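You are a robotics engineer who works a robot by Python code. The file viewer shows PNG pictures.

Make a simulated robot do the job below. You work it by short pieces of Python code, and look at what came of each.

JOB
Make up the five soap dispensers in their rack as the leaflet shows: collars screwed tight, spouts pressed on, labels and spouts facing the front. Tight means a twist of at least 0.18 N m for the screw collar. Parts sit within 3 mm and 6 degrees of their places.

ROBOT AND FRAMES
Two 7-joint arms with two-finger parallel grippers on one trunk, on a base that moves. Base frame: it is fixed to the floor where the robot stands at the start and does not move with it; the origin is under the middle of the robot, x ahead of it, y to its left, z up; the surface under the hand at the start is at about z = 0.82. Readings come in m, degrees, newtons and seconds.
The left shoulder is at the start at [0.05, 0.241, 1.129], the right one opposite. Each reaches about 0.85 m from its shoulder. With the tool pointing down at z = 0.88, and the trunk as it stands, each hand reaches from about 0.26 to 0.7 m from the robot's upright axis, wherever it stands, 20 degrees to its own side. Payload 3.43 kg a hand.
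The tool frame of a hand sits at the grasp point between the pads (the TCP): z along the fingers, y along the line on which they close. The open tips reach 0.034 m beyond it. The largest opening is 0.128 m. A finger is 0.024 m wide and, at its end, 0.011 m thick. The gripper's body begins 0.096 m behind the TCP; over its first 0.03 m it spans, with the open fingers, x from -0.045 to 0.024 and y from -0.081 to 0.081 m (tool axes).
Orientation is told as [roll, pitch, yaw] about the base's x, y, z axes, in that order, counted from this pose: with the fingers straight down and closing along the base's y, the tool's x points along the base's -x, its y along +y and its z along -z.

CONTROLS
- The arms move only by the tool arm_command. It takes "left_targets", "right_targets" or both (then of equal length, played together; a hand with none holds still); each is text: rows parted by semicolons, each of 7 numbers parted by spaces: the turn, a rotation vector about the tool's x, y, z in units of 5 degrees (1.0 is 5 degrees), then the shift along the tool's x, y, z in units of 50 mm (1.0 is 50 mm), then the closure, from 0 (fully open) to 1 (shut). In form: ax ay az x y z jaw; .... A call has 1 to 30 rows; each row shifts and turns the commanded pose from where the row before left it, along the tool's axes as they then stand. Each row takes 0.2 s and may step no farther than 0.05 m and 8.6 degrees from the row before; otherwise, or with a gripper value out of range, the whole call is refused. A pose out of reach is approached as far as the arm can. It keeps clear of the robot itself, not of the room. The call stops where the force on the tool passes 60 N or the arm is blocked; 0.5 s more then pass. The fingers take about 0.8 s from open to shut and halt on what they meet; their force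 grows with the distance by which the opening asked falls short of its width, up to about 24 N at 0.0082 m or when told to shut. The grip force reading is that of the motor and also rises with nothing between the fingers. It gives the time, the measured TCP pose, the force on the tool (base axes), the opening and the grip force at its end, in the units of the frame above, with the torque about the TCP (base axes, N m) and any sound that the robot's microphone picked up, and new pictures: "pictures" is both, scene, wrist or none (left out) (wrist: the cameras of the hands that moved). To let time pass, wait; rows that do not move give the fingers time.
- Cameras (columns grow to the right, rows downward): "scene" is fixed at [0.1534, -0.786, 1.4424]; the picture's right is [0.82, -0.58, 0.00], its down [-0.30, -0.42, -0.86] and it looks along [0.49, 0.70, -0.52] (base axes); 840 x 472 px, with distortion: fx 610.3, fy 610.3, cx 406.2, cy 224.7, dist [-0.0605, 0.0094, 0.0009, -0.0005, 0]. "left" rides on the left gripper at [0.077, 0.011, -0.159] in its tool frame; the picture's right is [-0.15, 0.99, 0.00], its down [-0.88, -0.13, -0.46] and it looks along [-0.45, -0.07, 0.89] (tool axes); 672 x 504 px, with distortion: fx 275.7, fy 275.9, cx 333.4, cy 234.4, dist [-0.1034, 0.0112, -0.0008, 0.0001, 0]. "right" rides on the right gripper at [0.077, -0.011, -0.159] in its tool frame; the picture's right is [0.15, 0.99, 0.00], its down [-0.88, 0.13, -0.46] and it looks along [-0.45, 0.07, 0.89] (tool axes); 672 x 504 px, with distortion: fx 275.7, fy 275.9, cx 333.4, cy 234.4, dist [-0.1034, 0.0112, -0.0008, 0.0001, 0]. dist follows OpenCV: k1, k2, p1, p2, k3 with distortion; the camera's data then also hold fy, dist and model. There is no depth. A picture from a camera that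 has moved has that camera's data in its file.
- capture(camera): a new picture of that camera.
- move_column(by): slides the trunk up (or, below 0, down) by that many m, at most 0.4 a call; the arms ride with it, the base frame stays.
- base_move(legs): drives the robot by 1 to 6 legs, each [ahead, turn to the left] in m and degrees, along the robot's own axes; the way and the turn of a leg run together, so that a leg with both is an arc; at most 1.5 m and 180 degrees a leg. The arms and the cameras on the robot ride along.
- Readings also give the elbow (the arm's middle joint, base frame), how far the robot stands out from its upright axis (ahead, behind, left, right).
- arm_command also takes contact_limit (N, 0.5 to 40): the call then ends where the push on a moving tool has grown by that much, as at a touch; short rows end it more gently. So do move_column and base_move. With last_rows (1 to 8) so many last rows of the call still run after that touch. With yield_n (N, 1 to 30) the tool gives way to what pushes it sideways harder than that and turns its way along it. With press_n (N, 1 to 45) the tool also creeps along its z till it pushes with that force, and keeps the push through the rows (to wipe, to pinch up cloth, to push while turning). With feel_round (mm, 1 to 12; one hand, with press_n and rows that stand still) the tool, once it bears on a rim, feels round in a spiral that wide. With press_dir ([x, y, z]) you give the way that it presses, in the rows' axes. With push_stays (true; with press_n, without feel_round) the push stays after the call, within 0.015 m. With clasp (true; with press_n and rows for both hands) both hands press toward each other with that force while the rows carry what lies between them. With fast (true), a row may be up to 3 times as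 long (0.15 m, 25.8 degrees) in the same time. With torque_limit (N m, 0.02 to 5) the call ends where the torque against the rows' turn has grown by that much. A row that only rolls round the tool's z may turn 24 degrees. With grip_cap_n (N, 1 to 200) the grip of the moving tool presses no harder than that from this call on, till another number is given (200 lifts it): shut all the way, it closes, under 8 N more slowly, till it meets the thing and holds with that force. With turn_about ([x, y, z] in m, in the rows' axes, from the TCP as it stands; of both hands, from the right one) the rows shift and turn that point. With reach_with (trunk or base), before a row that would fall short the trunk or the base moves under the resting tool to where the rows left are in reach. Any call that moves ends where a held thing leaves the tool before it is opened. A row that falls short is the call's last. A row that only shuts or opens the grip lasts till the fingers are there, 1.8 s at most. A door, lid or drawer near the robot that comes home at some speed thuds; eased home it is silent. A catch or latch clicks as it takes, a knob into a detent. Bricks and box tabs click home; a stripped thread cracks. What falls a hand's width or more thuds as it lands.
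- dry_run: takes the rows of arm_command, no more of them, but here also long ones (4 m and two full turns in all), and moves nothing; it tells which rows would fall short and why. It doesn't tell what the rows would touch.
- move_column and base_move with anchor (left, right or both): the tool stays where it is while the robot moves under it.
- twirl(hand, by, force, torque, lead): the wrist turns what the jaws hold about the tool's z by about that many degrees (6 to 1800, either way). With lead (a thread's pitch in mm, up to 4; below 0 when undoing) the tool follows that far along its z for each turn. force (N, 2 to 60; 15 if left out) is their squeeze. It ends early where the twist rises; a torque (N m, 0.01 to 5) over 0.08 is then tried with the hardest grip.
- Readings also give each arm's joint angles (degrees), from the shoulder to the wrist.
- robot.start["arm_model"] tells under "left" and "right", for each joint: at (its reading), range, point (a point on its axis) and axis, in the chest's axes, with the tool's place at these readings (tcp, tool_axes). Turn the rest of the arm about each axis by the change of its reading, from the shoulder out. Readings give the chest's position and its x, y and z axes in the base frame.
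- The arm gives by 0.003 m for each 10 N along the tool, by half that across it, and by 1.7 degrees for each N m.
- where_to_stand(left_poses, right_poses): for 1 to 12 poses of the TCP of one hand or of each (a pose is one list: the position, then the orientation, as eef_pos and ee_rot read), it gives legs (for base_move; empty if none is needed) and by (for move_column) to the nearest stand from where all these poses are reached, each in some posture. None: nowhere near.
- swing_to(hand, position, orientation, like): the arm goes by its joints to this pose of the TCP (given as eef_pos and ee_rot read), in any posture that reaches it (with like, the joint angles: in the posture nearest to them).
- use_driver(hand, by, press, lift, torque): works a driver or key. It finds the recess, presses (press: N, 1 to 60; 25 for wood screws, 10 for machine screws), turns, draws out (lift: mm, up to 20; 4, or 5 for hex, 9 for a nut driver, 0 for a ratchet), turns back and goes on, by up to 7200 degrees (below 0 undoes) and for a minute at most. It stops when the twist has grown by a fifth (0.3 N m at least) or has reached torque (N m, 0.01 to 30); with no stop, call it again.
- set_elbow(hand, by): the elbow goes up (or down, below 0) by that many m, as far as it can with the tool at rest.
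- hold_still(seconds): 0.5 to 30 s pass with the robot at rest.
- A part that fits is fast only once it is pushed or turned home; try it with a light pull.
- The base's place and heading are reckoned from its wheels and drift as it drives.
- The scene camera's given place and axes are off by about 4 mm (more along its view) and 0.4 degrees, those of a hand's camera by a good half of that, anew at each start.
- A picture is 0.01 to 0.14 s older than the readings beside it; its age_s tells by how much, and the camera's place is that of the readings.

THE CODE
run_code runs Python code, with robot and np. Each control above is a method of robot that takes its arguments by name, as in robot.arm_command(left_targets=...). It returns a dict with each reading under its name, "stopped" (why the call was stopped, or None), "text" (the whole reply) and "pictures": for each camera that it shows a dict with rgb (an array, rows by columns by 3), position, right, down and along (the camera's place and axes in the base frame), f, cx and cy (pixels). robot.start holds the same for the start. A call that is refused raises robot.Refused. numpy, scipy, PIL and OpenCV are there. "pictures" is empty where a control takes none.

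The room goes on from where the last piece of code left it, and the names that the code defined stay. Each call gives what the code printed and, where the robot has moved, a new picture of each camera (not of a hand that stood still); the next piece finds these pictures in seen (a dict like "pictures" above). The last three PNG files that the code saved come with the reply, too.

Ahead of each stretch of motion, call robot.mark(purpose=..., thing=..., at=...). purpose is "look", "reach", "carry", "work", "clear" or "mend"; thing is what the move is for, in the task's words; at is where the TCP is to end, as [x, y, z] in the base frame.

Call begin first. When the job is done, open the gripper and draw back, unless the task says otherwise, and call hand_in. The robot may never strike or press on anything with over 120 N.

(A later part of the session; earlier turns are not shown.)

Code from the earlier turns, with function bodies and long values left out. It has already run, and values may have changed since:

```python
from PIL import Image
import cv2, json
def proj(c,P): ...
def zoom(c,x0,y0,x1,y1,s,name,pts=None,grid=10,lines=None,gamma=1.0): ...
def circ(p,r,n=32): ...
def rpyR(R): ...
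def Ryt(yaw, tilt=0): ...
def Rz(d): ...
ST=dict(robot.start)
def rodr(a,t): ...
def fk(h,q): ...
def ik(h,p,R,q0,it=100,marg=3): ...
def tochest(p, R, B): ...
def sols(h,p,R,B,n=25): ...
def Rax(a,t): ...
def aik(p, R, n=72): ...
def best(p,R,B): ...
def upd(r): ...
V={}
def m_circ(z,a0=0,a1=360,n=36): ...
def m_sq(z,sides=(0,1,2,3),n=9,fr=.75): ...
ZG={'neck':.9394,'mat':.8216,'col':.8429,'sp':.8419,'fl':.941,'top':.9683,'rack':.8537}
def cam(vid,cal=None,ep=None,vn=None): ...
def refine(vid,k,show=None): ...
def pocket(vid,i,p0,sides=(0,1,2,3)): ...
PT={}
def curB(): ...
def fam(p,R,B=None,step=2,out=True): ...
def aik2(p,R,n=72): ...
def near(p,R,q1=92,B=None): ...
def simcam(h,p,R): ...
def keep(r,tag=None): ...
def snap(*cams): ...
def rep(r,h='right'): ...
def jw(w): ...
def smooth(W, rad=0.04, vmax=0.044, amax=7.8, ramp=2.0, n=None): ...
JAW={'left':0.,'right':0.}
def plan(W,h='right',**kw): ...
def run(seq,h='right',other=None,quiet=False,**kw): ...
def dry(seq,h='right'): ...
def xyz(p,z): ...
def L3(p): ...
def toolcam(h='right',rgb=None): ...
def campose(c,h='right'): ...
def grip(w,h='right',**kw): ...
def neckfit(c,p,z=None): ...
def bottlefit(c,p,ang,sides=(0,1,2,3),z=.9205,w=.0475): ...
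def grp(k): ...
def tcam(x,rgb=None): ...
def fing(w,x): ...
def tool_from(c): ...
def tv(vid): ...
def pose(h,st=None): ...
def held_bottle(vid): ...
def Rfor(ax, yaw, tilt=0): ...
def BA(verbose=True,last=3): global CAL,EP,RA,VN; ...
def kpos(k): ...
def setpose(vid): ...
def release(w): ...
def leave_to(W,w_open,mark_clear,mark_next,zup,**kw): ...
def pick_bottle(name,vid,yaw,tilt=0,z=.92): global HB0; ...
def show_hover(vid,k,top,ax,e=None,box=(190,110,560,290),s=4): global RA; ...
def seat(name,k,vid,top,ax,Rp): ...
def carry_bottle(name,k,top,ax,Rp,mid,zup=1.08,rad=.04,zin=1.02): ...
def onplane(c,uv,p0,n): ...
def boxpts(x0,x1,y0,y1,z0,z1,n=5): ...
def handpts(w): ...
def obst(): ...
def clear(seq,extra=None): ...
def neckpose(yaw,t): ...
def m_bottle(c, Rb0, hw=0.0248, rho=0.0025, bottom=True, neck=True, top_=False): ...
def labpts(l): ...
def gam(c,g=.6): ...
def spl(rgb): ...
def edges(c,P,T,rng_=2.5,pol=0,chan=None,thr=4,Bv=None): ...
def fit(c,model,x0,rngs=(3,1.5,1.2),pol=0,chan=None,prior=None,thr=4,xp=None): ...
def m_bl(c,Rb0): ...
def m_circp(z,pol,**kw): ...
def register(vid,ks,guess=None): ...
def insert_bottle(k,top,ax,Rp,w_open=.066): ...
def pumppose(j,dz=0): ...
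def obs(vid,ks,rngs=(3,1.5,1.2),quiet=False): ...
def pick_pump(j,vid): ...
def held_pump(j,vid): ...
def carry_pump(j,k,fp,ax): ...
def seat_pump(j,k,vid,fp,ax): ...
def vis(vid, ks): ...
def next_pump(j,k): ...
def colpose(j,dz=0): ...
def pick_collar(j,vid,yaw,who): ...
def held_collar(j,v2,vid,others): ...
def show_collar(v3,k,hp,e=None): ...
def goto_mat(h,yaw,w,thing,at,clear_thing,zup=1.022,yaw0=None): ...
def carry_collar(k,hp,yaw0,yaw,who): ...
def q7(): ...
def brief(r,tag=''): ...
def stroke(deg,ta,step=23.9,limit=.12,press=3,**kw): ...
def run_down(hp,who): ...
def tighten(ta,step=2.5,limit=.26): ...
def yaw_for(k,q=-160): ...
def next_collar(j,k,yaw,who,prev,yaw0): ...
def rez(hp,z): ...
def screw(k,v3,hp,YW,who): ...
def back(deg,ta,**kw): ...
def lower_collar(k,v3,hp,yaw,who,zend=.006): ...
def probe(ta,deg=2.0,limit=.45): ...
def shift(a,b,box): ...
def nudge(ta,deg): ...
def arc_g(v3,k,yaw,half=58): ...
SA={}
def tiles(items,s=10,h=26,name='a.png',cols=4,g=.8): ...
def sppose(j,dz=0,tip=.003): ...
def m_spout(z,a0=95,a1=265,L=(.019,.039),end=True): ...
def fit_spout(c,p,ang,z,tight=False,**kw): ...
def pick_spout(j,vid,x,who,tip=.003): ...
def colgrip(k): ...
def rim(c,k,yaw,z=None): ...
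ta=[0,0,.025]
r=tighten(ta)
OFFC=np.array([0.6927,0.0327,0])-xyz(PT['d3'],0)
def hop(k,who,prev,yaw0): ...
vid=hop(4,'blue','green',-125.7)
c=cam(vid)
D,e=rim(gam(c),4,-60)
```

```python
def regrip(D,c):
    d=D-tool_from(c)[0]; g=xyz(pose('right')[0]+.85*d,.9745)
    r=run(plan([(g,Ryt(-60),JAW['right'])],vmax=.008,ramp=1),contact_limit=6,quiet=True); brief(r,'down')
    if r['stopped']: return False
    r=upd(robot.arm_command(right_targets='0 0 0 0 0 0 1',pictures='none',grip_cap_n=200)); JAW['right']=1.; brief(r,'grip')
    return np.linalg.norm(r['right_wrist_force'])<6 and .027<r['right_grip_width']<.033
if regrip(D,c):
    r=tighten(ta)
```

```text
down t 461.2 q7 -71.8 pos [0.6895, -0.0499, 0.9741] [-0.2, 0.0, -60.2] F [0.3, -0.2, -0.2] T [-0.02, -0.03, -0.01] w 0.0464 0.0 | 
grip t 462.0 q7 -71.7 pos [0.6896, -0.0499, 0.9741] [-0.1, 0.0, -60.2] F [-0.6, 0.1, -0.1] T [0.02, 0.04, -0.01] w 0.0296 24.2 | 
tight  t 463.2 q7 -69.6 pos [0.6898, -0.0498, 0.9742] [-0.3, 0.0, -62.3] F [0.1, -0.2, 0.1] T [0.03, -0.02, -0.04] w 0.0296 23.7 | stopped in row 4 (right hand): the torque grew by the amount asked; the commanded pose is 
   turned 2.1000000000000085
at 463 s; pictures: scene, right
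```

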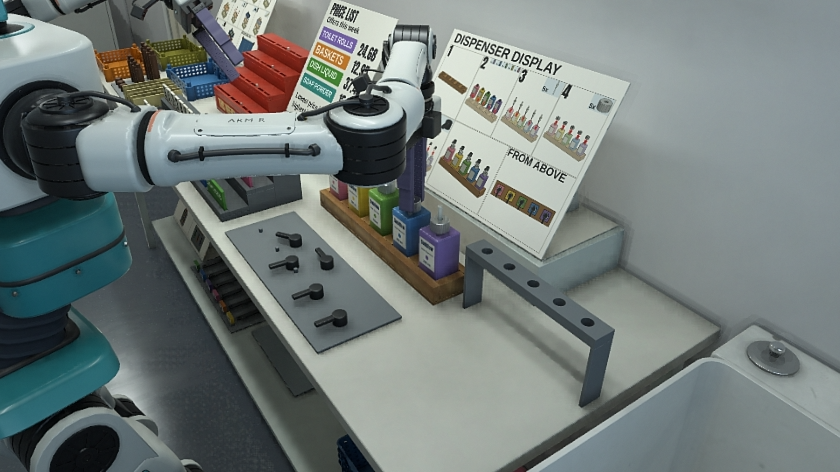

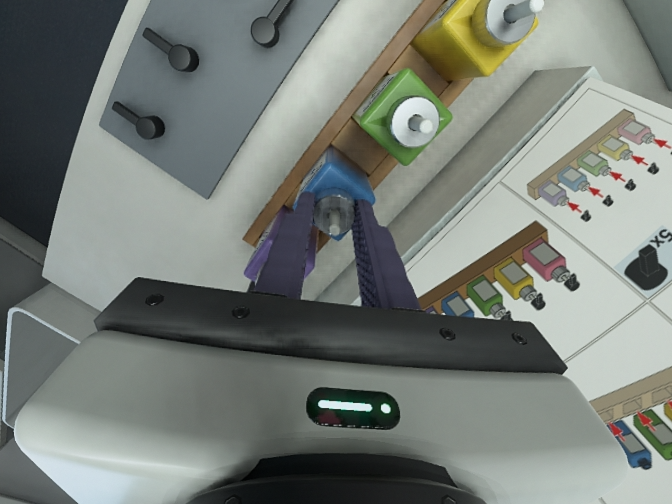

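```python
for d in (1.5,0.8,0.7,0.7,0.7):
    t=nudge(ta,d)
    if abs(t)>=.22 or ST['stopped']: break
```

```text
nudge 1.5 t 463.6 q7 -68.2 yaw -63.6 Tz 0.02 F [-0.3, 0.1, 0.5] w 0.0296 None
nudge 0.8 t 464.0 q7 -68.0 yaw -63.9 Tz 0.37 F [0.3, 0.1, -1.0] w 0.0296 None
at 464 s; pictures: scene
```

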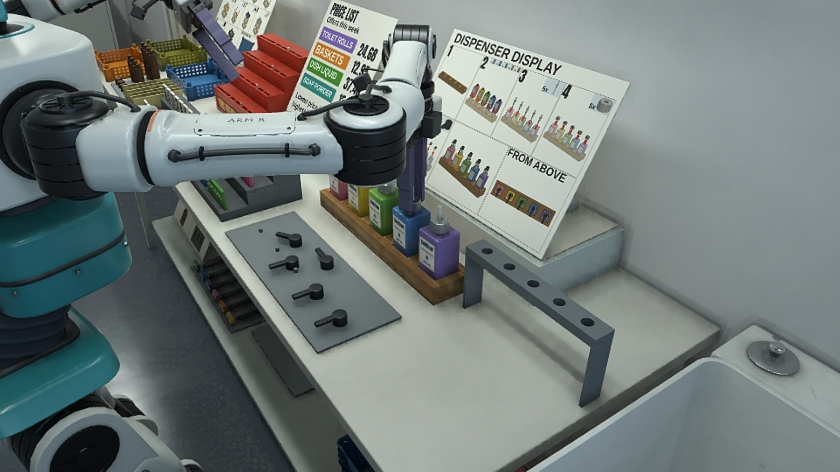

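```python
OFFC=np.zeros(3)
vid=hop(2,'yellow','blue',-63.9)
c=cam(vid); print(tool_from(c)[0],pose('right')[0])
D,e=rim(gam(c),2,-60); print(D-tool_from(c)[0])
zoom(c,285,150,385,250,8,'a.png',pts=e,gamma=.7)
```

```text
open t 464.7 q7 -67.5 pos [0.6899, -0.0497, 0.9746] [-0.2, 0.0, -64.3] F [-0.2, -0.6, 0.3] T [-0.01, 0.03, 0.0] w 0.0456 0.1 | 
10 every row is in reach
hover t 467.1 q7 -61.8 pos [0.6962, 0.1146, 0.9861] [0.3, -0.3, -60.3] F [-0.7, 0.1, -0.5] T [0.04, -0.03, -0.01] w 0.0456 0.0 | 
[0.6975 0.115  0.9854] [0.6975 0.115  0.9854]
rim 2 [-0.2  1.2] 0.2490031269191147
[ 0.0004  0.0008 -0.0335]
at 467 s; pictures: scene, right, a.png
```

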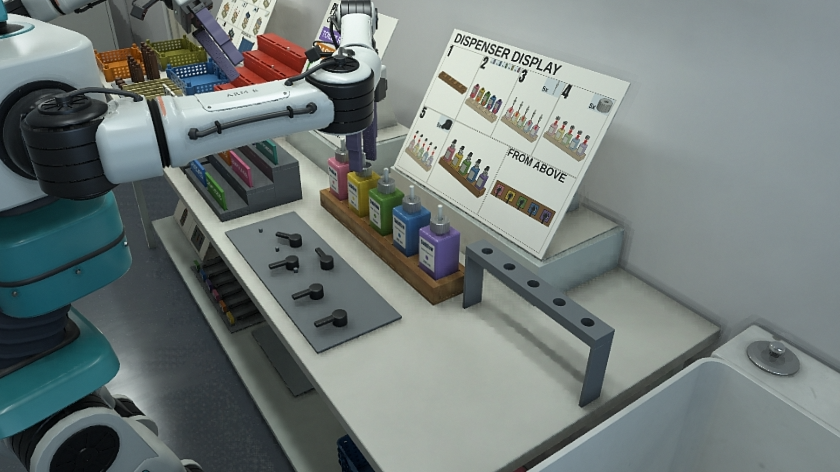

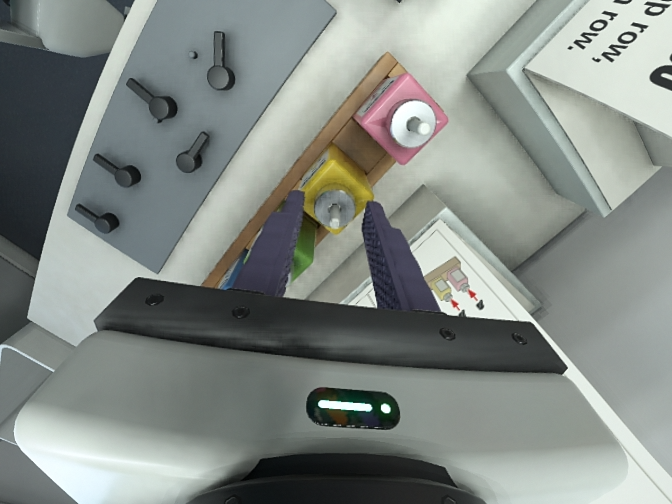

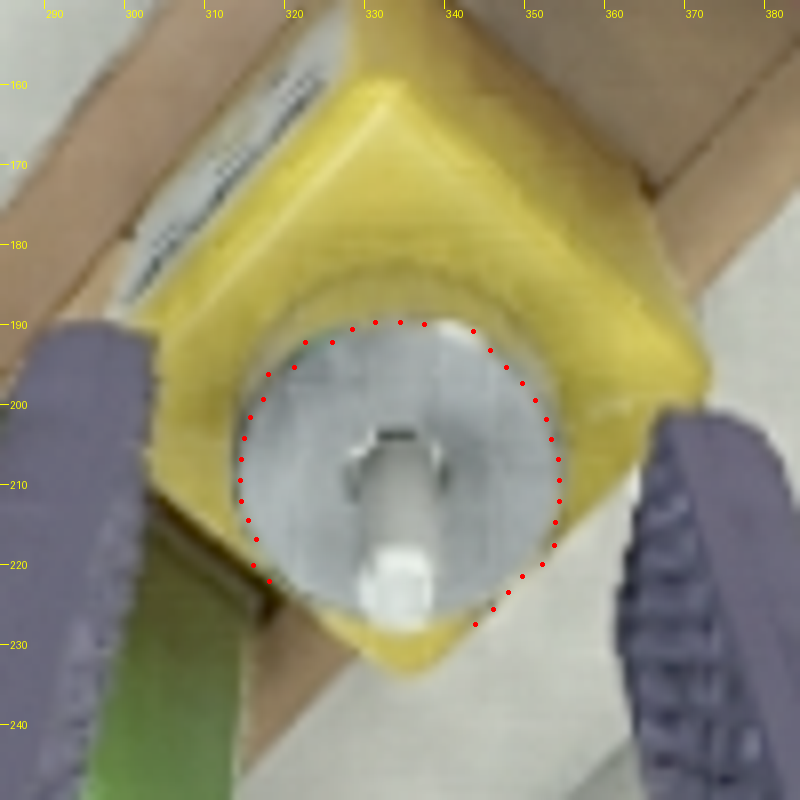

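```python
if regrip(D,c):
    r=tighten(ta)
```

```text
down t 468.0 q7 -62.8 pos [0.697, 0.1144, 0.9752] [0.1, 0.4, -59.7] F [-0.5, 0.5, 0.5] T [-0.01, 0.0, 0.0] w 0.0456 0.0 | 
grip t 469.4 q7 -62.9 pos [0.6966, 0.114, 0.975] [-0.2, 0.3, -59.8] F [0.2, -0.8, 0.1] T [-0.02, 0.01, 0.0] w 0.0305 23.9 | 
tight  t 471.6 q7 -52.1 pos [0.697, 0.1144, 0.975] [-0.2, 0.3, -70.7] F [-0.5, -0.8, 0.5] T [-0.01, 0.01, 0.01] w 0.0291 23.7 | stopped in row 7 (right hand): the torque grew by the amount asked; the commanded pose is 
   turned 10.799999999999997
at 472 s; pictures: scene, right
```

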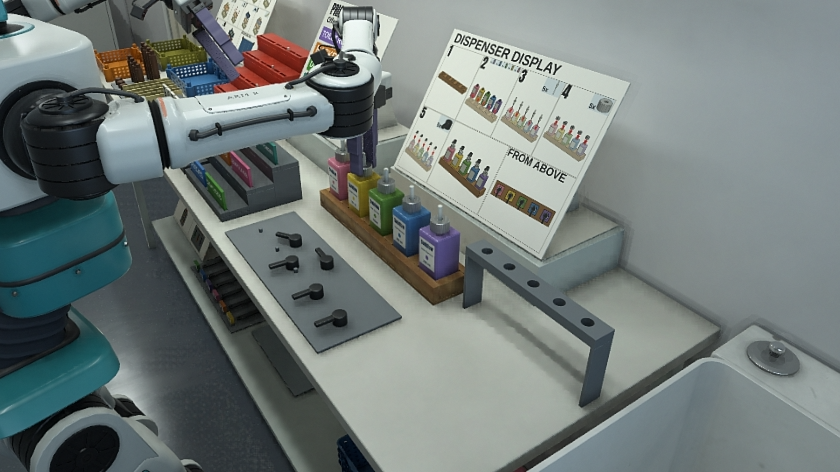

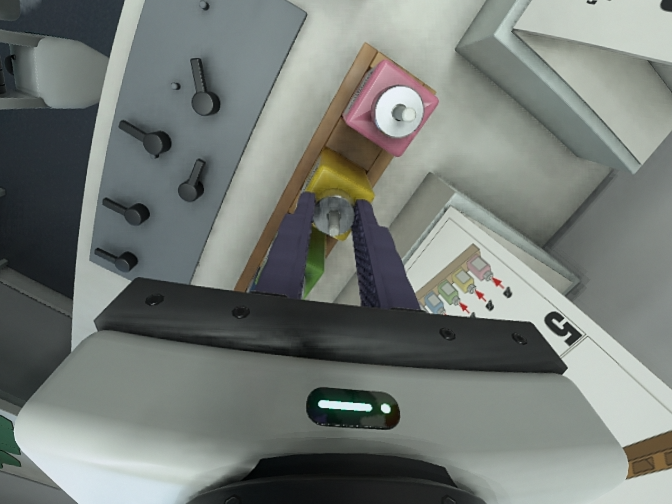

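```python
for d in (1.3,0.6,0.6,0.6,0.6):
    t=nudge(ta,d)
    if abs(t)>=.22 or ST['stopped']: break
```

```text
nudge 1.3 t 472.1 q7 -51.1 yaw -71.6 Tz 0.03 F [-1.0, 0.4, -0.3] w 0.029 None
nudge 0.6 t 472.5 q7 -50.7 yaw -72.0 Tz 0.26 F [-0.3, 0.0, 0.3] w 0.029 None
at 473 s; pictures: scene
```

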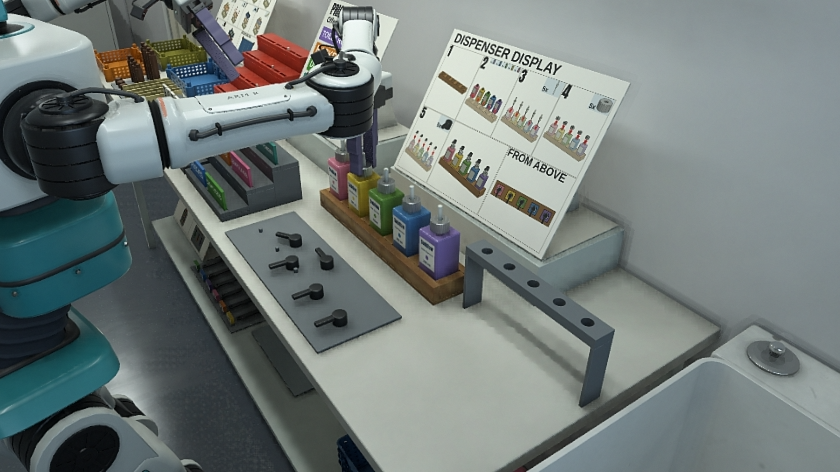

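```python
print(SA, ZG)
p,R=pose('right')
robot.mark(purpose='clear',thing='collar of the yellow bottle',at=L3(xyz(p,1.022)))
r=upd(robot.arm_command(right_targets='0 0 0 0 0 0 %.4f'%jw(.044),pictures='none')); JAW['right']=jw(.044); brief(r,'open')
j=1
vid=goto_mat(sppose(j,.031,.003),SA[j]-180,.040,'spout for the pink bottle',sppose(j,0,.007),'',yaw0=-72)
x,e=fit_spout(gam(cam(vid)),PT['s%d'%j],SA[j],ZG['sp'])
print(x[:2]-tool_from(cam(vid))[0][:2], tool_from(cam(vid))[0])
zoom(cam(vid),285,130,385,240,8,'a.png',pts=e,gamma=.6)
```

```text
{1: np.float64(119.5138382322921), 3: np.float64(84.70096871426537), 2: np.float64(172.69803084554894), 4: np.float64(176.76619930286972), 5: np.float64(176.25791190463332)} {'neck': np.float64(0.9401743298670108), 'mat': np.float64(0.8225788089773827), 'col': np.float64(0.8428186740005361), 'sp': np.float64(0.8418618029179431), 'fl': np.float64(0.9406678404851668), 'top': np.float64(0.9675525650565725), 'rack': np.float64(0.8546326289860057), 'neckR': np.float64(0.9460857357499546), 'flR': np.float64(0.9472455175405962), 'colR': np.float64(0.9519217272781212), 'topR': np.float64(0.9739952809737417)}
open t 473.3 q7 -50.2 pos [0.6969, 0.1145, 0.9751] [-0.1, 0.3, -72.4] F [-0.3, 0.4, -0.1] T [-0.01, -0.03, 0.01] w 0.0441 0.0 | 
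9 every row is in reach
t 475.7 stop: None pos [0.5446, 0.1185, 0.8904] [0.2, -0.2, -60.7] F [0.2, 0.4, 0.9] T [-0.02, 0.02, 0.0] w 0.0402 0.0 q [78.5, 32.7, -87.4, 105.1, -100.6, 89.1, -32.8] cz 1.1894
   >> right joints allow a turn about the tool's z of: [210.0, -140.0]
   >> stops so far: 1, the hardest at 62 N
spout [0.5461 0.1218] 120.5 [11.65  4.94 42.13] 0.07 45
[-0.0001  0.002 ] [0.5462 0.1198 0.8908]
at 476 s; pictures: scene, right, a.png
```

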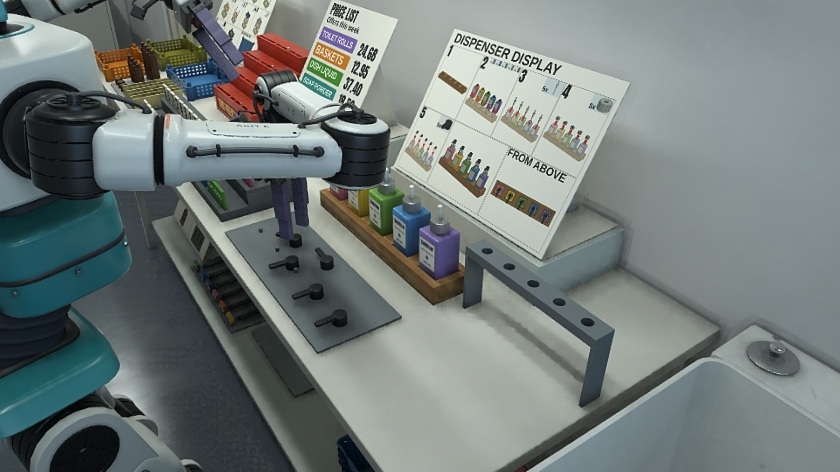

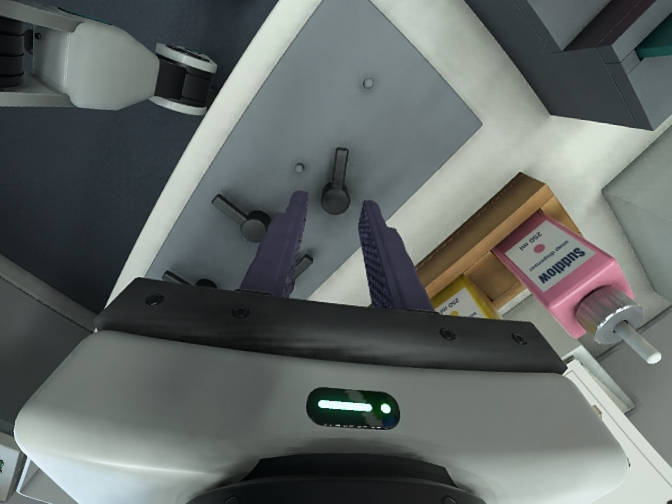

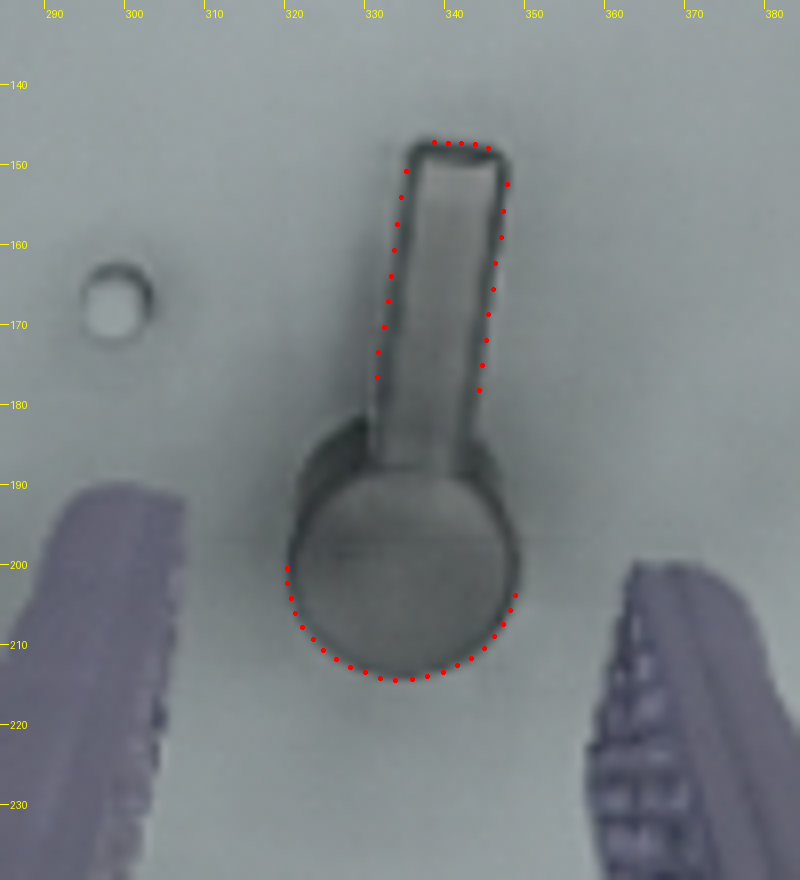

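```python
H=pick_spout(1,vid,x,'pink',tip=.007)
print(H)
```

```text
down t 477.2 q7 -35.1 pos [0.5444, 0.1206, 0.8649] [0.0, 0.3, -59.1] F [0.1, -0.2, 0.0] T [-0.02, 0.01, 0.02] w 0.037 0.1 | 
grip t 477.9 q7 -34.9 pos [0.5426, 0.1219, 0.8632] [0.0, 0.3, -59.1] F [-0.4, -0.6, 0.6] T [-0.03, -0.01, -0.05] w 0.0234 25.0 | 
spout [0.5458 0.1223] 120.6 [11.8   4.98 42.18] 0.14 45
held top centre mm [ 0.28 -0.05 21.78] nozzle off -0.3 tool [0.5461 0.122  0.8642] [ -0.0928   0.2835 -59.1298]
(array([ 0.0003, -0.0001,  0.0218]), np.float64(-0.2948986578241244), np.float64(-59.4979157834464), '66right')
at 478 s; pictures: scene, right, a.png
```

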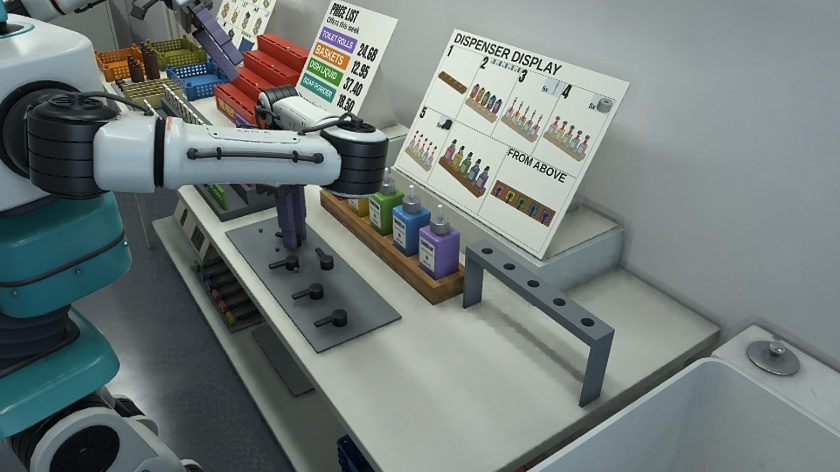

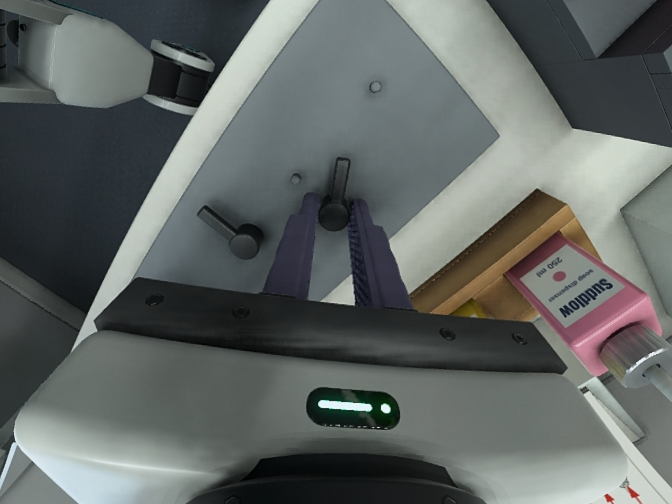

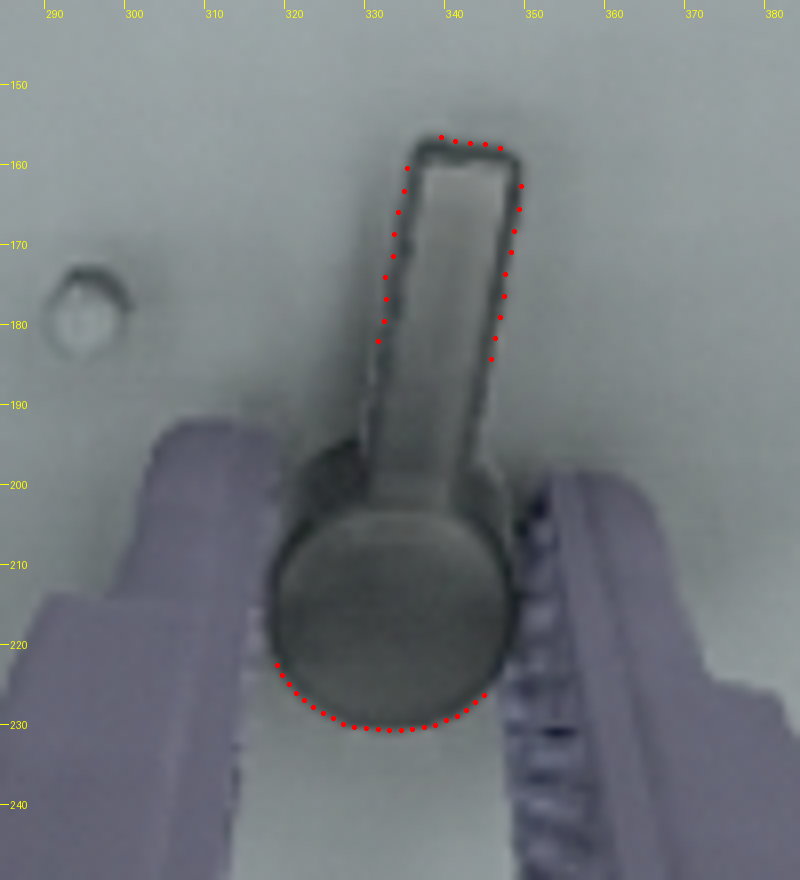

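```python
SH=ZG['sp']-ZG['mat']; NDIR=177.0
def sp_tcp(xy,zbot,H):
    sp,da=H[0],H[1]; Rp=Ryt(NDIR-180-da); b=sp+[0,0,SH]
    return xyz(xy,zbot)-Rp@b,Rp
def carry_spout(k,H,who,lift=.035):
    p,R=pose('right'); yaw0=H[2]; yaw=NDIR-180-H[1]
    hov,Rp=sp_tcp(PT['d%d'%k],ZG['topR']+.006,H)
    Y=lambda f:Ryt(yaw0+(yaw-yaw0)*f)
    fr=hov+[-.06,0,.012]
    s=plan([(xyz(p,p[2]+lift+.01),R),(fr,Y(.8)),(hov+[0,0,.012],Y(.98)),(hov,Rp)],rad=[.018,.035,.012],vmax=.036,amax=8.3); d=dry(s); print(len(s),d)
    if not d.startswith('every'): return None
    robot.mark(purpose='carry',thing='spout onto the %s bottle'%who,at=L3(hov-[0,0,.016]))
    r=run(s); return '%dright'%snap('right','scene')
vid=carry_spout(1,H,'pink')
c=cam(vid); print(tool_from(c)[0],rpyR(tool_from(c)[1]))
L=[proj(c,circ(PT['d%d'%k],.0152)) for k in (1,2,3)]
zoom(c,280,130,400,250,7,'a.png',lines=L,gamma=.7)
```

```text
10 every row is in reach
t 480.3 stop: None pos [0.6999, 0.194, 1.0215] [0.0, 0.1, -2.8] F [-0.4, 0.0, 0.3] T [0.04, 0.02, 0.0] w 0.0234 24.1 q [94.2, 6.7, -82.6, 47.6, -92.3, 98.5, -122.0] cz 1.1894
   >> right joints allow a turn about the tool's z of: [290.0, -50.0]
   >> stops so far: 1, the hardest at 62 N
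[0.7024 0.194  1.0213] [-0.1122 -0.0898 -2.792 ]
at 480 s; pictures: scene, right, a.png
```

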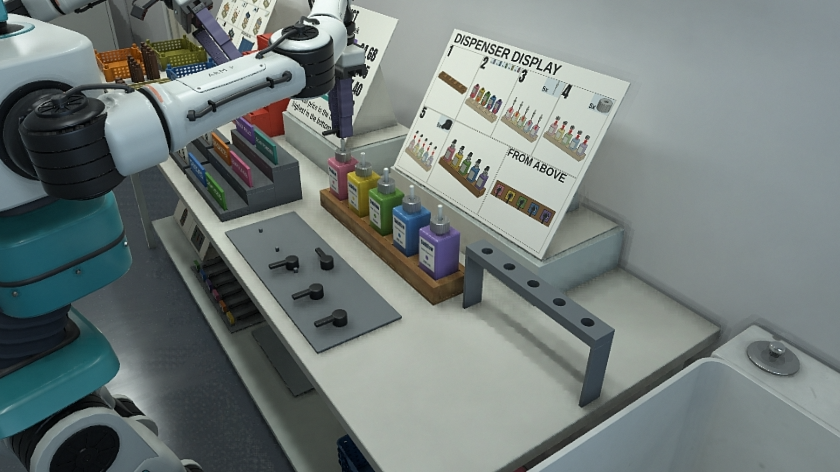

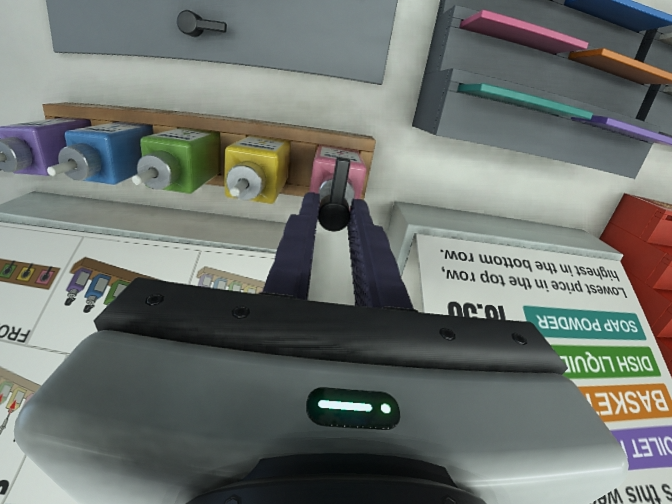

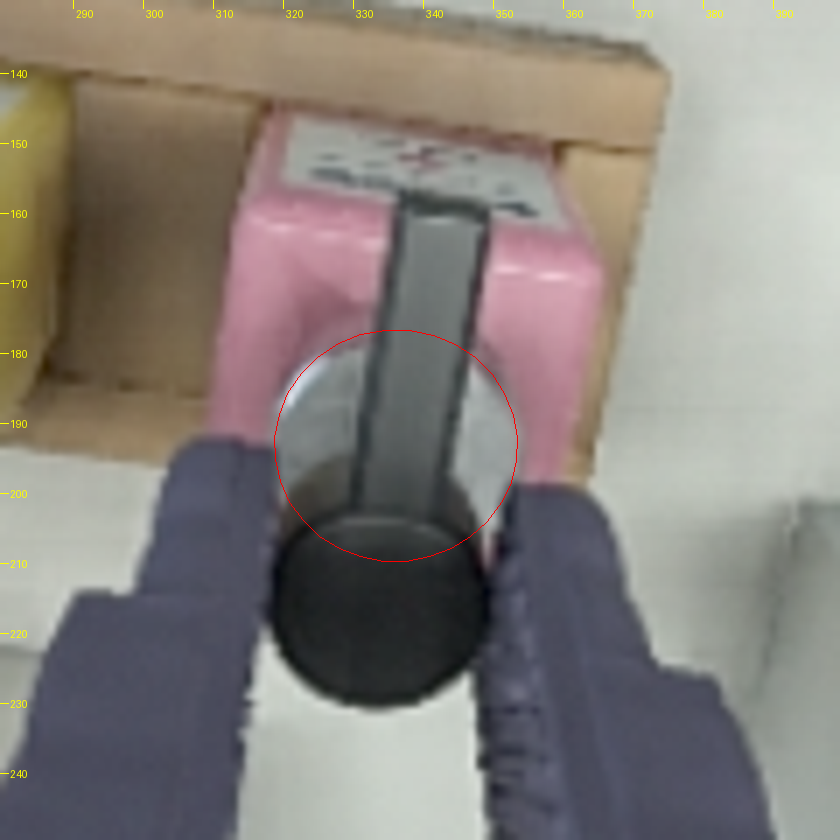

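```python
L=[proj(c,circ(PT['d%d'%k],.0152)) for k in (1,2,3,4,5)]+[proj(c,circ(xyz(PT['d%d'%k],ZG['topR']),.004)) for k in (2,3,4)]
zoom(c,120,130,380,220,5,'a.png',lines=L,gamma=.8)
```

```text
at 480 s; pictures: a.png
```

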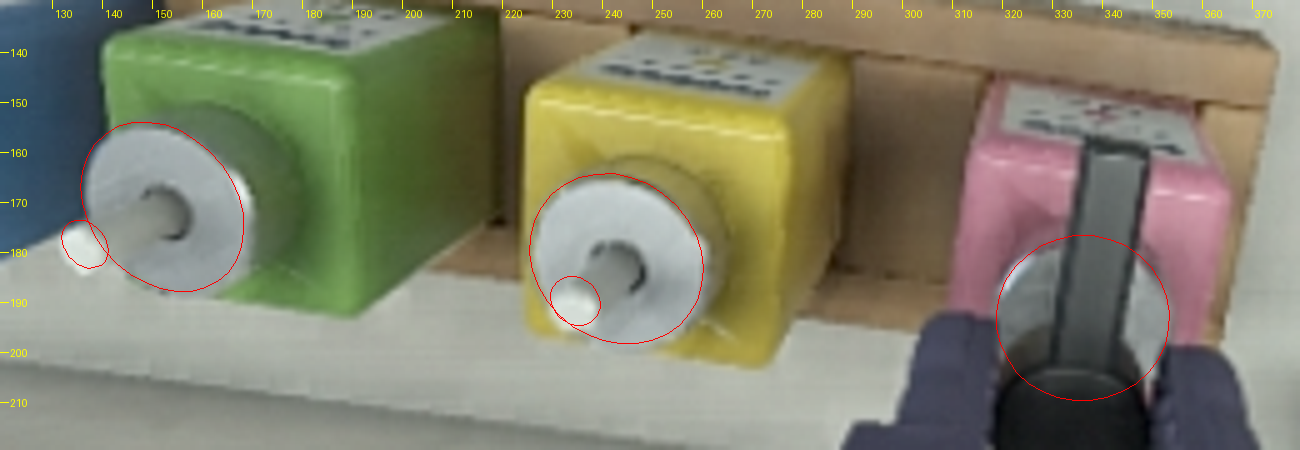

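```python
def m_arcs(z,arcs,n=10):
    def f(x):
        t=np.radians(np.concatenate([np.linspace(a,b,n) for a,b in arcs])); rad=np.c_[np.cos(t),np.sin(t),0*t]
        return np.array([x[0],x[1],z])+x[2]*rad,np.c_[-np.sin(t),np.cos(t),0*t],0*rad
    return f
def aim(vid,k,H,nb=()):
    c=gam(cam(vid)); pp,RR=tool_from(c); E=[]; z=ZG['colR']
    x,m,e=fit(c,m_arcs(z,[(NDIR-88,NDIR-32),(NDIR+32,NDIR+85)]),[*PT['d%d'%k][:2],.0152],rngs=(2.5,1.5,1.2),prior=[.003,.003,.00003]); E.append(e)
    d0=x[:2]-PT['d%d'%k][:2]; print('own rim',(d0*1000).round(2),round(m,2),len(e))
    ds=[]
    for q in nb:
        x2,m,e=fit(c,m_circp(z,0,a0=0,a1=350,n=36),[*PT['d%d'%q][:2],.0152],rngs=(2.5,1.5,1.2),prior=[.003,.003,.0001]); E.append(e)
        ds.append(x2[:2]-PT['d%d'%q][:2]); print('rim',q,(ds[-1]*1000).round(2),round(m,2),round(x2[2]*1000,2))
    top=pp+RR@H[0]
    xs,e=fit_spout(c,top,NDIR,top[2],tight=True,a0=125,a1=235,L=(.024,.039)); E.append(e)
    sp=RR.T@(np.array([xs[0],xs[1],top[2]])-pp); print('held now',(sp*1000).round(2),'bottom at',(pp+RR@(H[0]+[0,0,SH])).round(4))
    zoom(cam(vid),200,130,470,240,5,'a.png',pts=np.vstack(E),gamma=.7)
    return d0,ds
d0,ds=aim(vid,1,H,(2,3))
```

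```text
own rim [ 0.48 -0.51] 0.28 20
rim 2 [0.95 0.39] 0.15 15.0
rim 3 [1.34 0.99] 0.3 15.61
spout [0.7023 0.1939] 176.9 [11.47  4.95 42.2 ] 0.08 45
held now [ 0.08 -0.03 21.78] bottom at [0.7022 0.1939 0.9802]
at 480 s; pictures: a.png
```

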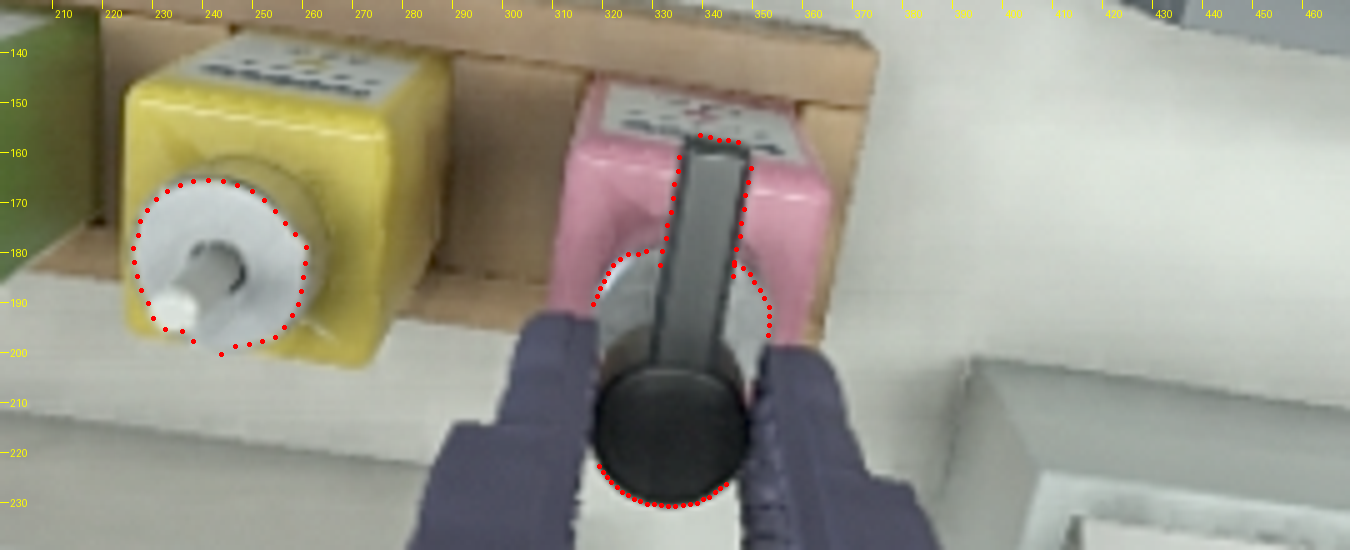

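```python
def lower(vid,k,H,d,depth=.016):
    setpose(vid); tgt=PT['d%d'%k][:2]+d
    a,Rp=sp_tcp(tgt,ZG['topR']+.003,H); b,_=sp_tcp(tgt,ZG['topR']-depth,H)
    r=run(plan([(a,Rp),(b,Rp)],rad=[.001],vmax=.004,ramp=1),contact_limit=4,quiet=True); brief(r,'lower')
    p,R=pose('right'); print('bottom at',(p+R@(H[0]+[0,0,SH])).round(4),'tgt',tgt.round(4)); return r
r=lower(vid,1,H,np.array([.0007,-.0002]))
```

```text
lower t 482.2 q7 -121.8 pos [0.6999, 0.197, 1.005] [-0.1, 0.1, -2.8] F [-0.7, -0.9, -0.8] T [-0.04, 0.02, 0.01] w 0.0234 23.7 | stopped in row 7 (right hand): the force on the tool changed by as much as was asked; the  heard: snap
bottom at [0.7011 0.198  0.9644] tgt [0.7022 0.1959]
at 482 s; pictures: scene, right
```

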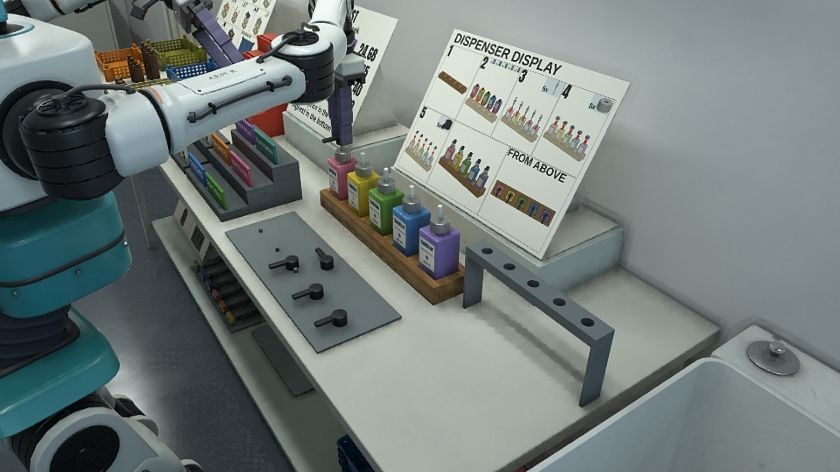

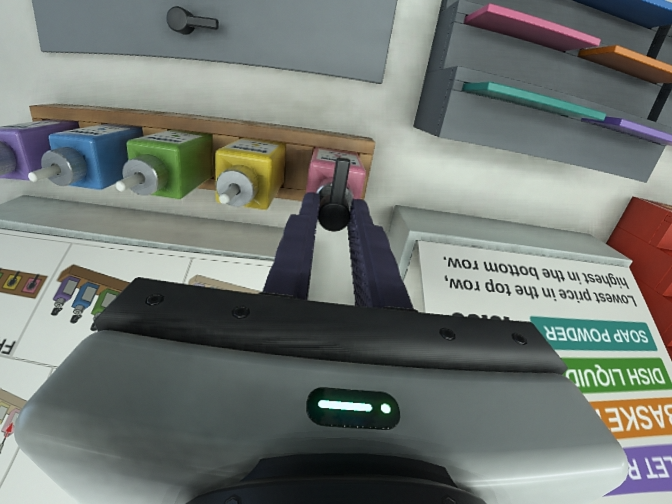

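```python
print([l for l in r['text'].split('\n') if 'heard' in l or 'stopped' in l])
z0=ST['right_eef_pos'][2]
robot.mark(purpose='work',thing='press the spout home on the pink bottle',at=L3(pose('right')[0]-[0,0,.002]))
r=upd(robot.arm_command(right_targets='; '.join(['0 0 0 0 0 0 1']*4),press_n=14,pictures='none')); brief(r,'press')
print(r['text'][-700:]); print('sank',z0-r['right_eef_pos'][2])
```

```text
['heard: snap', "stopped in row 7 (right hand): the force on the tool changed by as much as was asked; the commanded pose now lies on the row's line, as far along as the tool got"]
press t 483.4 q7 -121.4 pos [0.6999, 0.1965, 1.0046] [0.1, -0.5, -2.8] F [1.5, -0.7, 14.3] T [0.0, 0.0, 0.0] w 0.0234 23.8 | 
196]
right_eef_pos: [0.6999, 0.1965, 1.0046]
right_ee_rot: [0.1, -0.5, -2.8]
right_wrist_force: [1.5, -0.7, 14.3]
right_mean force: [0.79, -1.09, 11.79]
right_ft_torque: [0.0, 0.0, 0.0]
right_grip_width: 0.0234
right_gripper_force: 23.8
right_joint angles: [92.6, 6.8, -83.3, 48.4, -93.1, 96.6, -121.4]
right_elbow: [0.5159, -0.0391, 1.2027]
right joints allow a turn about the tool's z of: [290.0, -50.0]
trunk travel left (down, up): [-0.36, 0.041]
robot x, y, heading: [0.1032, 0.1217, 14.4]
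stands out: [0.644, 0.28, 0.551, 0.325]
chest position: [0.1011, 0.1223, 1.1879]
chest axes: [[0.9692, 0.2463, 0.0011], [-0.2463, 0.9692, 0.0], [-0.0011, -0.0002, 1.0]]
stops so far: 1, the hardest at 62 N
sank 0.00039999999999995595
at 483 s; pictures: scene
```

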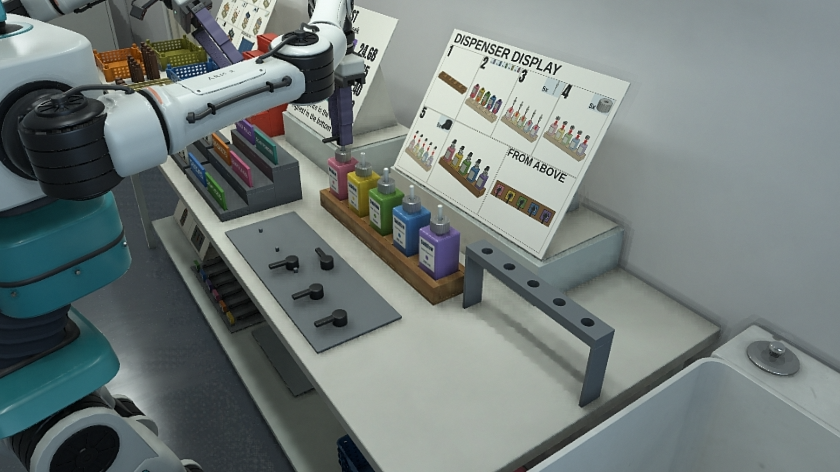

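```python
def pull(who,dz=.004):
    va='%dright'%snap('right'); z0=ST['right_eef_pos'][2]
    robot.mark(purpose='work',thing='light pull on the spout of the %s bottle'%who,at=L3(pose('right')[0]+[0,0,dz]))
    r=upd(robot.arm_command(right_targets='; '.join(['0 0 0 0 0 %.4f 1'%(-dz/2/.05)]*2),pictures='none')); brief(r,'pull'); print('rose',r['right_eef_pos'][2]-z0)
    vb='%dright'%snap('right')
    A=[Image.fromarray(V[v][1]['rgb']).crop((280,130,390,240)).resize((660,660),Image.BICUBIC) for v in (va,vb)]
    im=Image.new('RGB',(1320,660)); im.paste(A[0],(0,0)); im.paste(A[1],(660,0)); im.save('a.png')
    return va,vb,z0
va,vb,z0=pull('pink')
def shift(va,vb,box):
    x0,y0,x1,y1=box; a=cv2.cvtColor(V[va][1]['rgb'],cv2.COLOR_RGB2GRAY).astype(np.float32); b=cv2.cvtColor(V[vb][1]['rgb'],cv2.COLOR_RGB2GRAY).astype(np.float32)
    W=np.array([[1,0,x0],[0,1,y0]],np.float32)
    cc,W=cv2.findTransformECC(a[y0:y1,x0:x1],b,W,cv2.MOTION_TRANSLATION,(3,100,1e-6),None,1); return (W[:,2]-[x0,y0]).round(2),round(cc,3)
import cv2
for nm,b in [('bottleL',(308,152,330,188)),('bottleR',(350,160,368,192)),('spout',(320,200,348,232)),('yellow',(215,145,275,210))]:
    print(nm,shift(va,vb,b))
```

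```text
pull t 483.9 q7 -121.6 pos [0.7001, 0.1968, 1.0046] [0.0, -0.4, -2.9] F [0.2, -1.0, 8.5] T [-0.05, -0.05, -0.03] w 0.0234 24.6 | 
rose 0.0
bottleL (array([-0.07,  0.09]), 0.995)
bottleR (array([-0.03,  0.14]), 0.99)
spout (array([0.  , 0.01]), 0.999)
yellow (array([-0.1 ,  0.06]), 0.993)
at 484 s; pictures: scene, a.png
```

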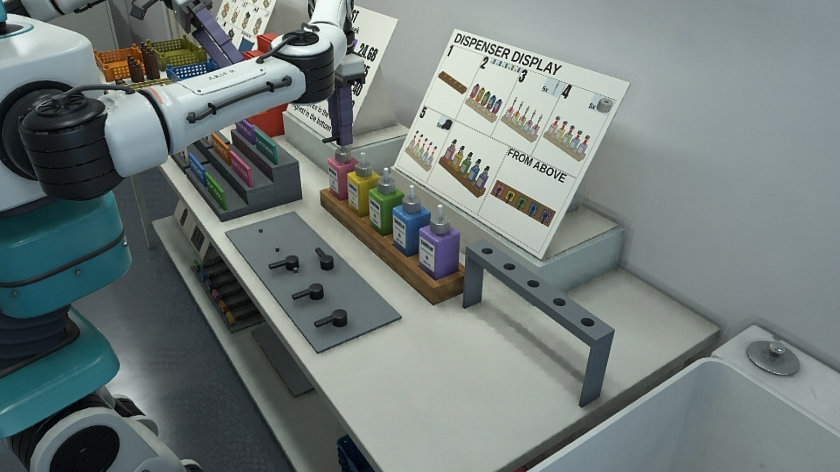

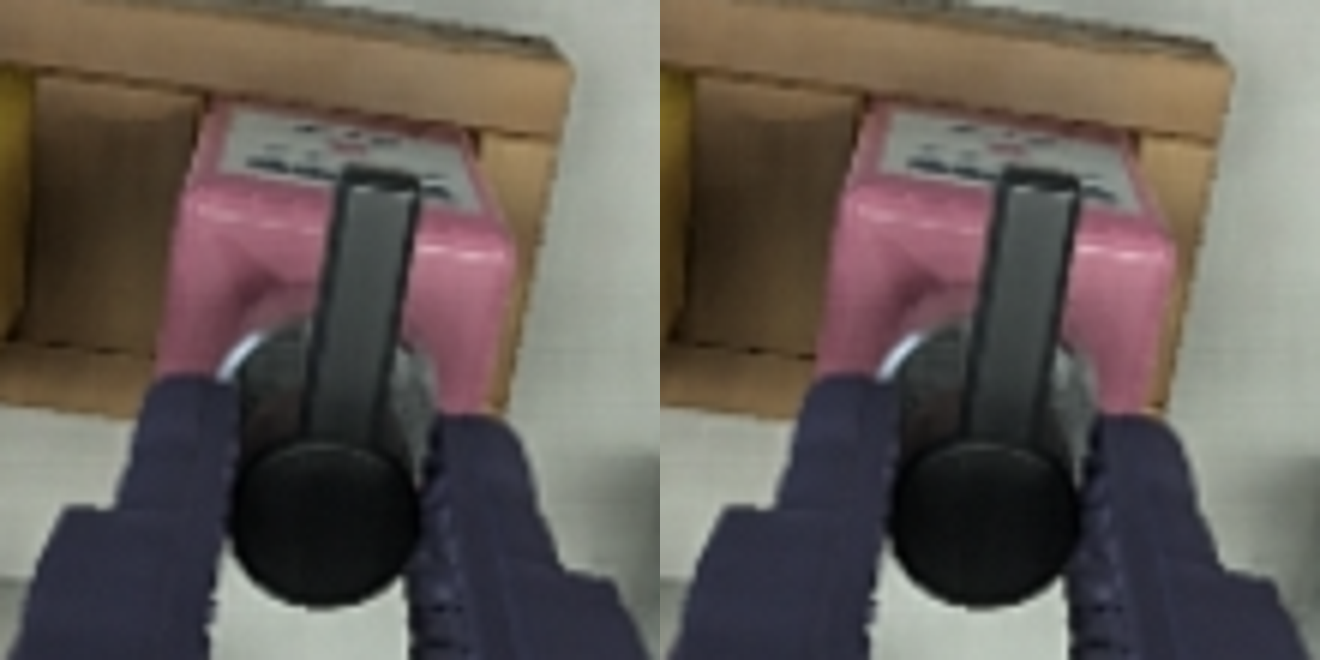

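```python
va2,vb,_=pull('pink',.006)
for nm,b in [('bottleL',(308,152,330,188)),('bottleR',(350,160,368,192)),('spout',(320,200,348,232)),('yellow',(215,145,275,210))]:
    print(nm,shift(va,vb,b))
```

```text
pull t 484.6 q7 -121.7 pos [0.7002, 0.1967, 1.0053] [0.1, -0.1, -2.8] F [0.7, 0.0, -1.0] T [-0.03, -0.12, -0.02] w 0.0234 24.4 | 
rose 0.000700000000000145
bottleL (array([-0.17,  0.23]), 0.985)
bottleR (array([-0.04,  0.27]), 0.958)
spout (array([0.03, 0.01]), 0.999)
yellow (array([ 0.34, -0.12]), 0.985)
at 485 s; pictures: scene, a.png
```

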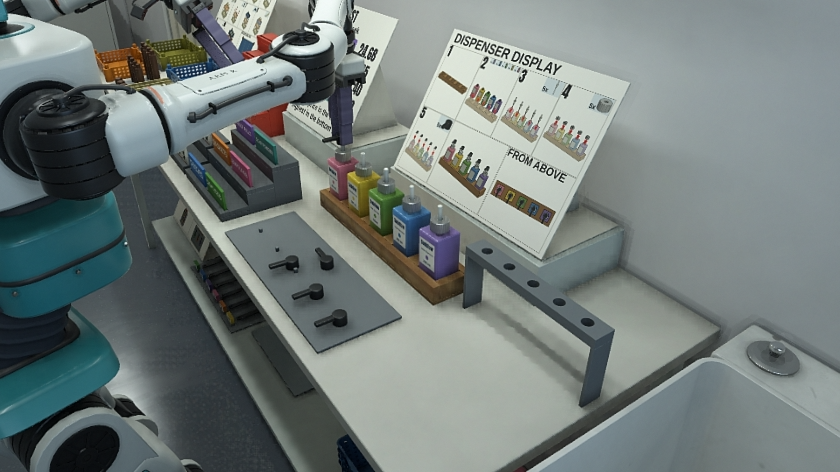

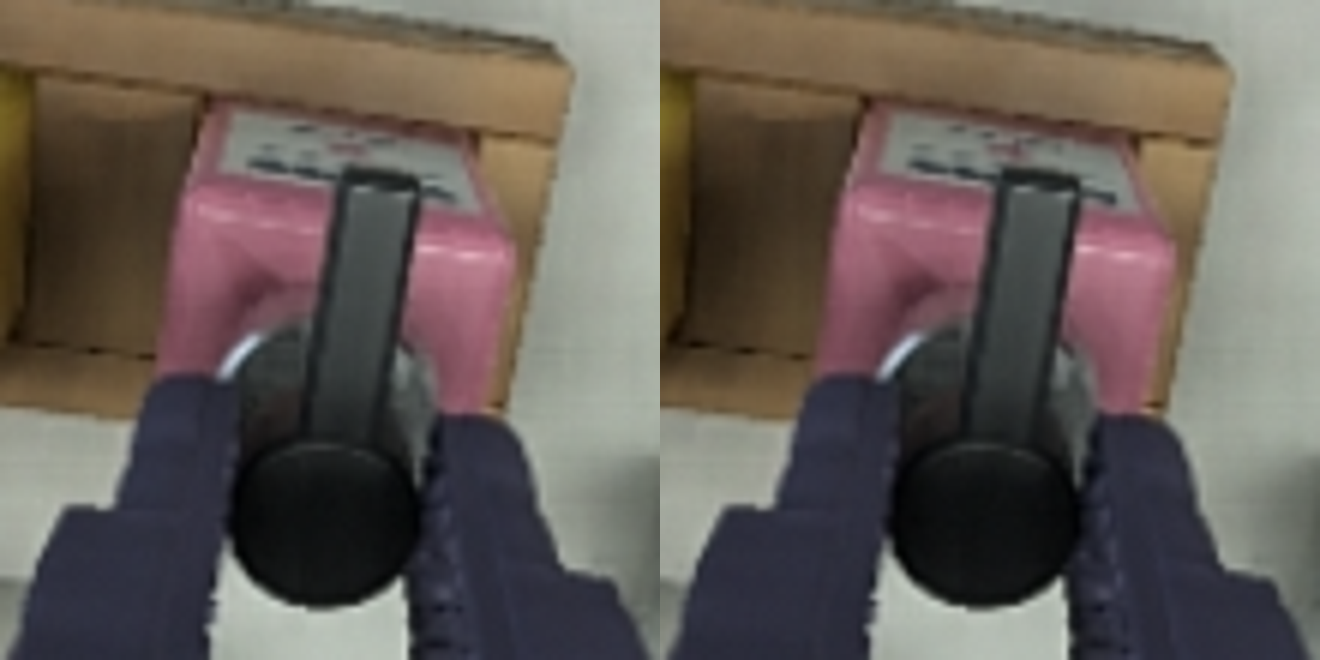

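```python
va2,vb,_=pull('pink',.0035)
for nm,b in [('bottleL',(308,152,330,188)),('bottleR',(350,160,368,192)),('spout',(320,200,348,232)),('yellow',(215,145,275,210)),('rack',(355,132,380,155))]:
    print(nm,shift(va,vb,b),shift(va2,vb,b))
```

```text
pull t 485.5 q7 -121.6 pos [0.6989, 0.1957, 1.0103] [0.1, -0.2, -2.8] F [0.8, 1.1, 0.5] T [0.05, -0.03, 0.03] w 0.0234 24.2 | 
rose 0.004999999999999893
bottleL (array([-0.28,  0.42]), 0.973) (array([-0.16,  0.24]), 0.983)
bottleR (array([-0.32,  0.37]), 0.907) (array([-0.31,  0.09]), 0.952)
spout (array([ 0.02, -0.05]), 0.998) (array([ 0.  , -0.06]), 0.998)
yellow (array([ 2.42, -0.85]), 0.938) (array([ 2.12, -0.71]), 0.954)
rack (array([-0.65,  0.47]), 0.972) (array([-0.47, -0.2 ]), 0.982)
at 485 s; pictures: scene, right, a.png
```

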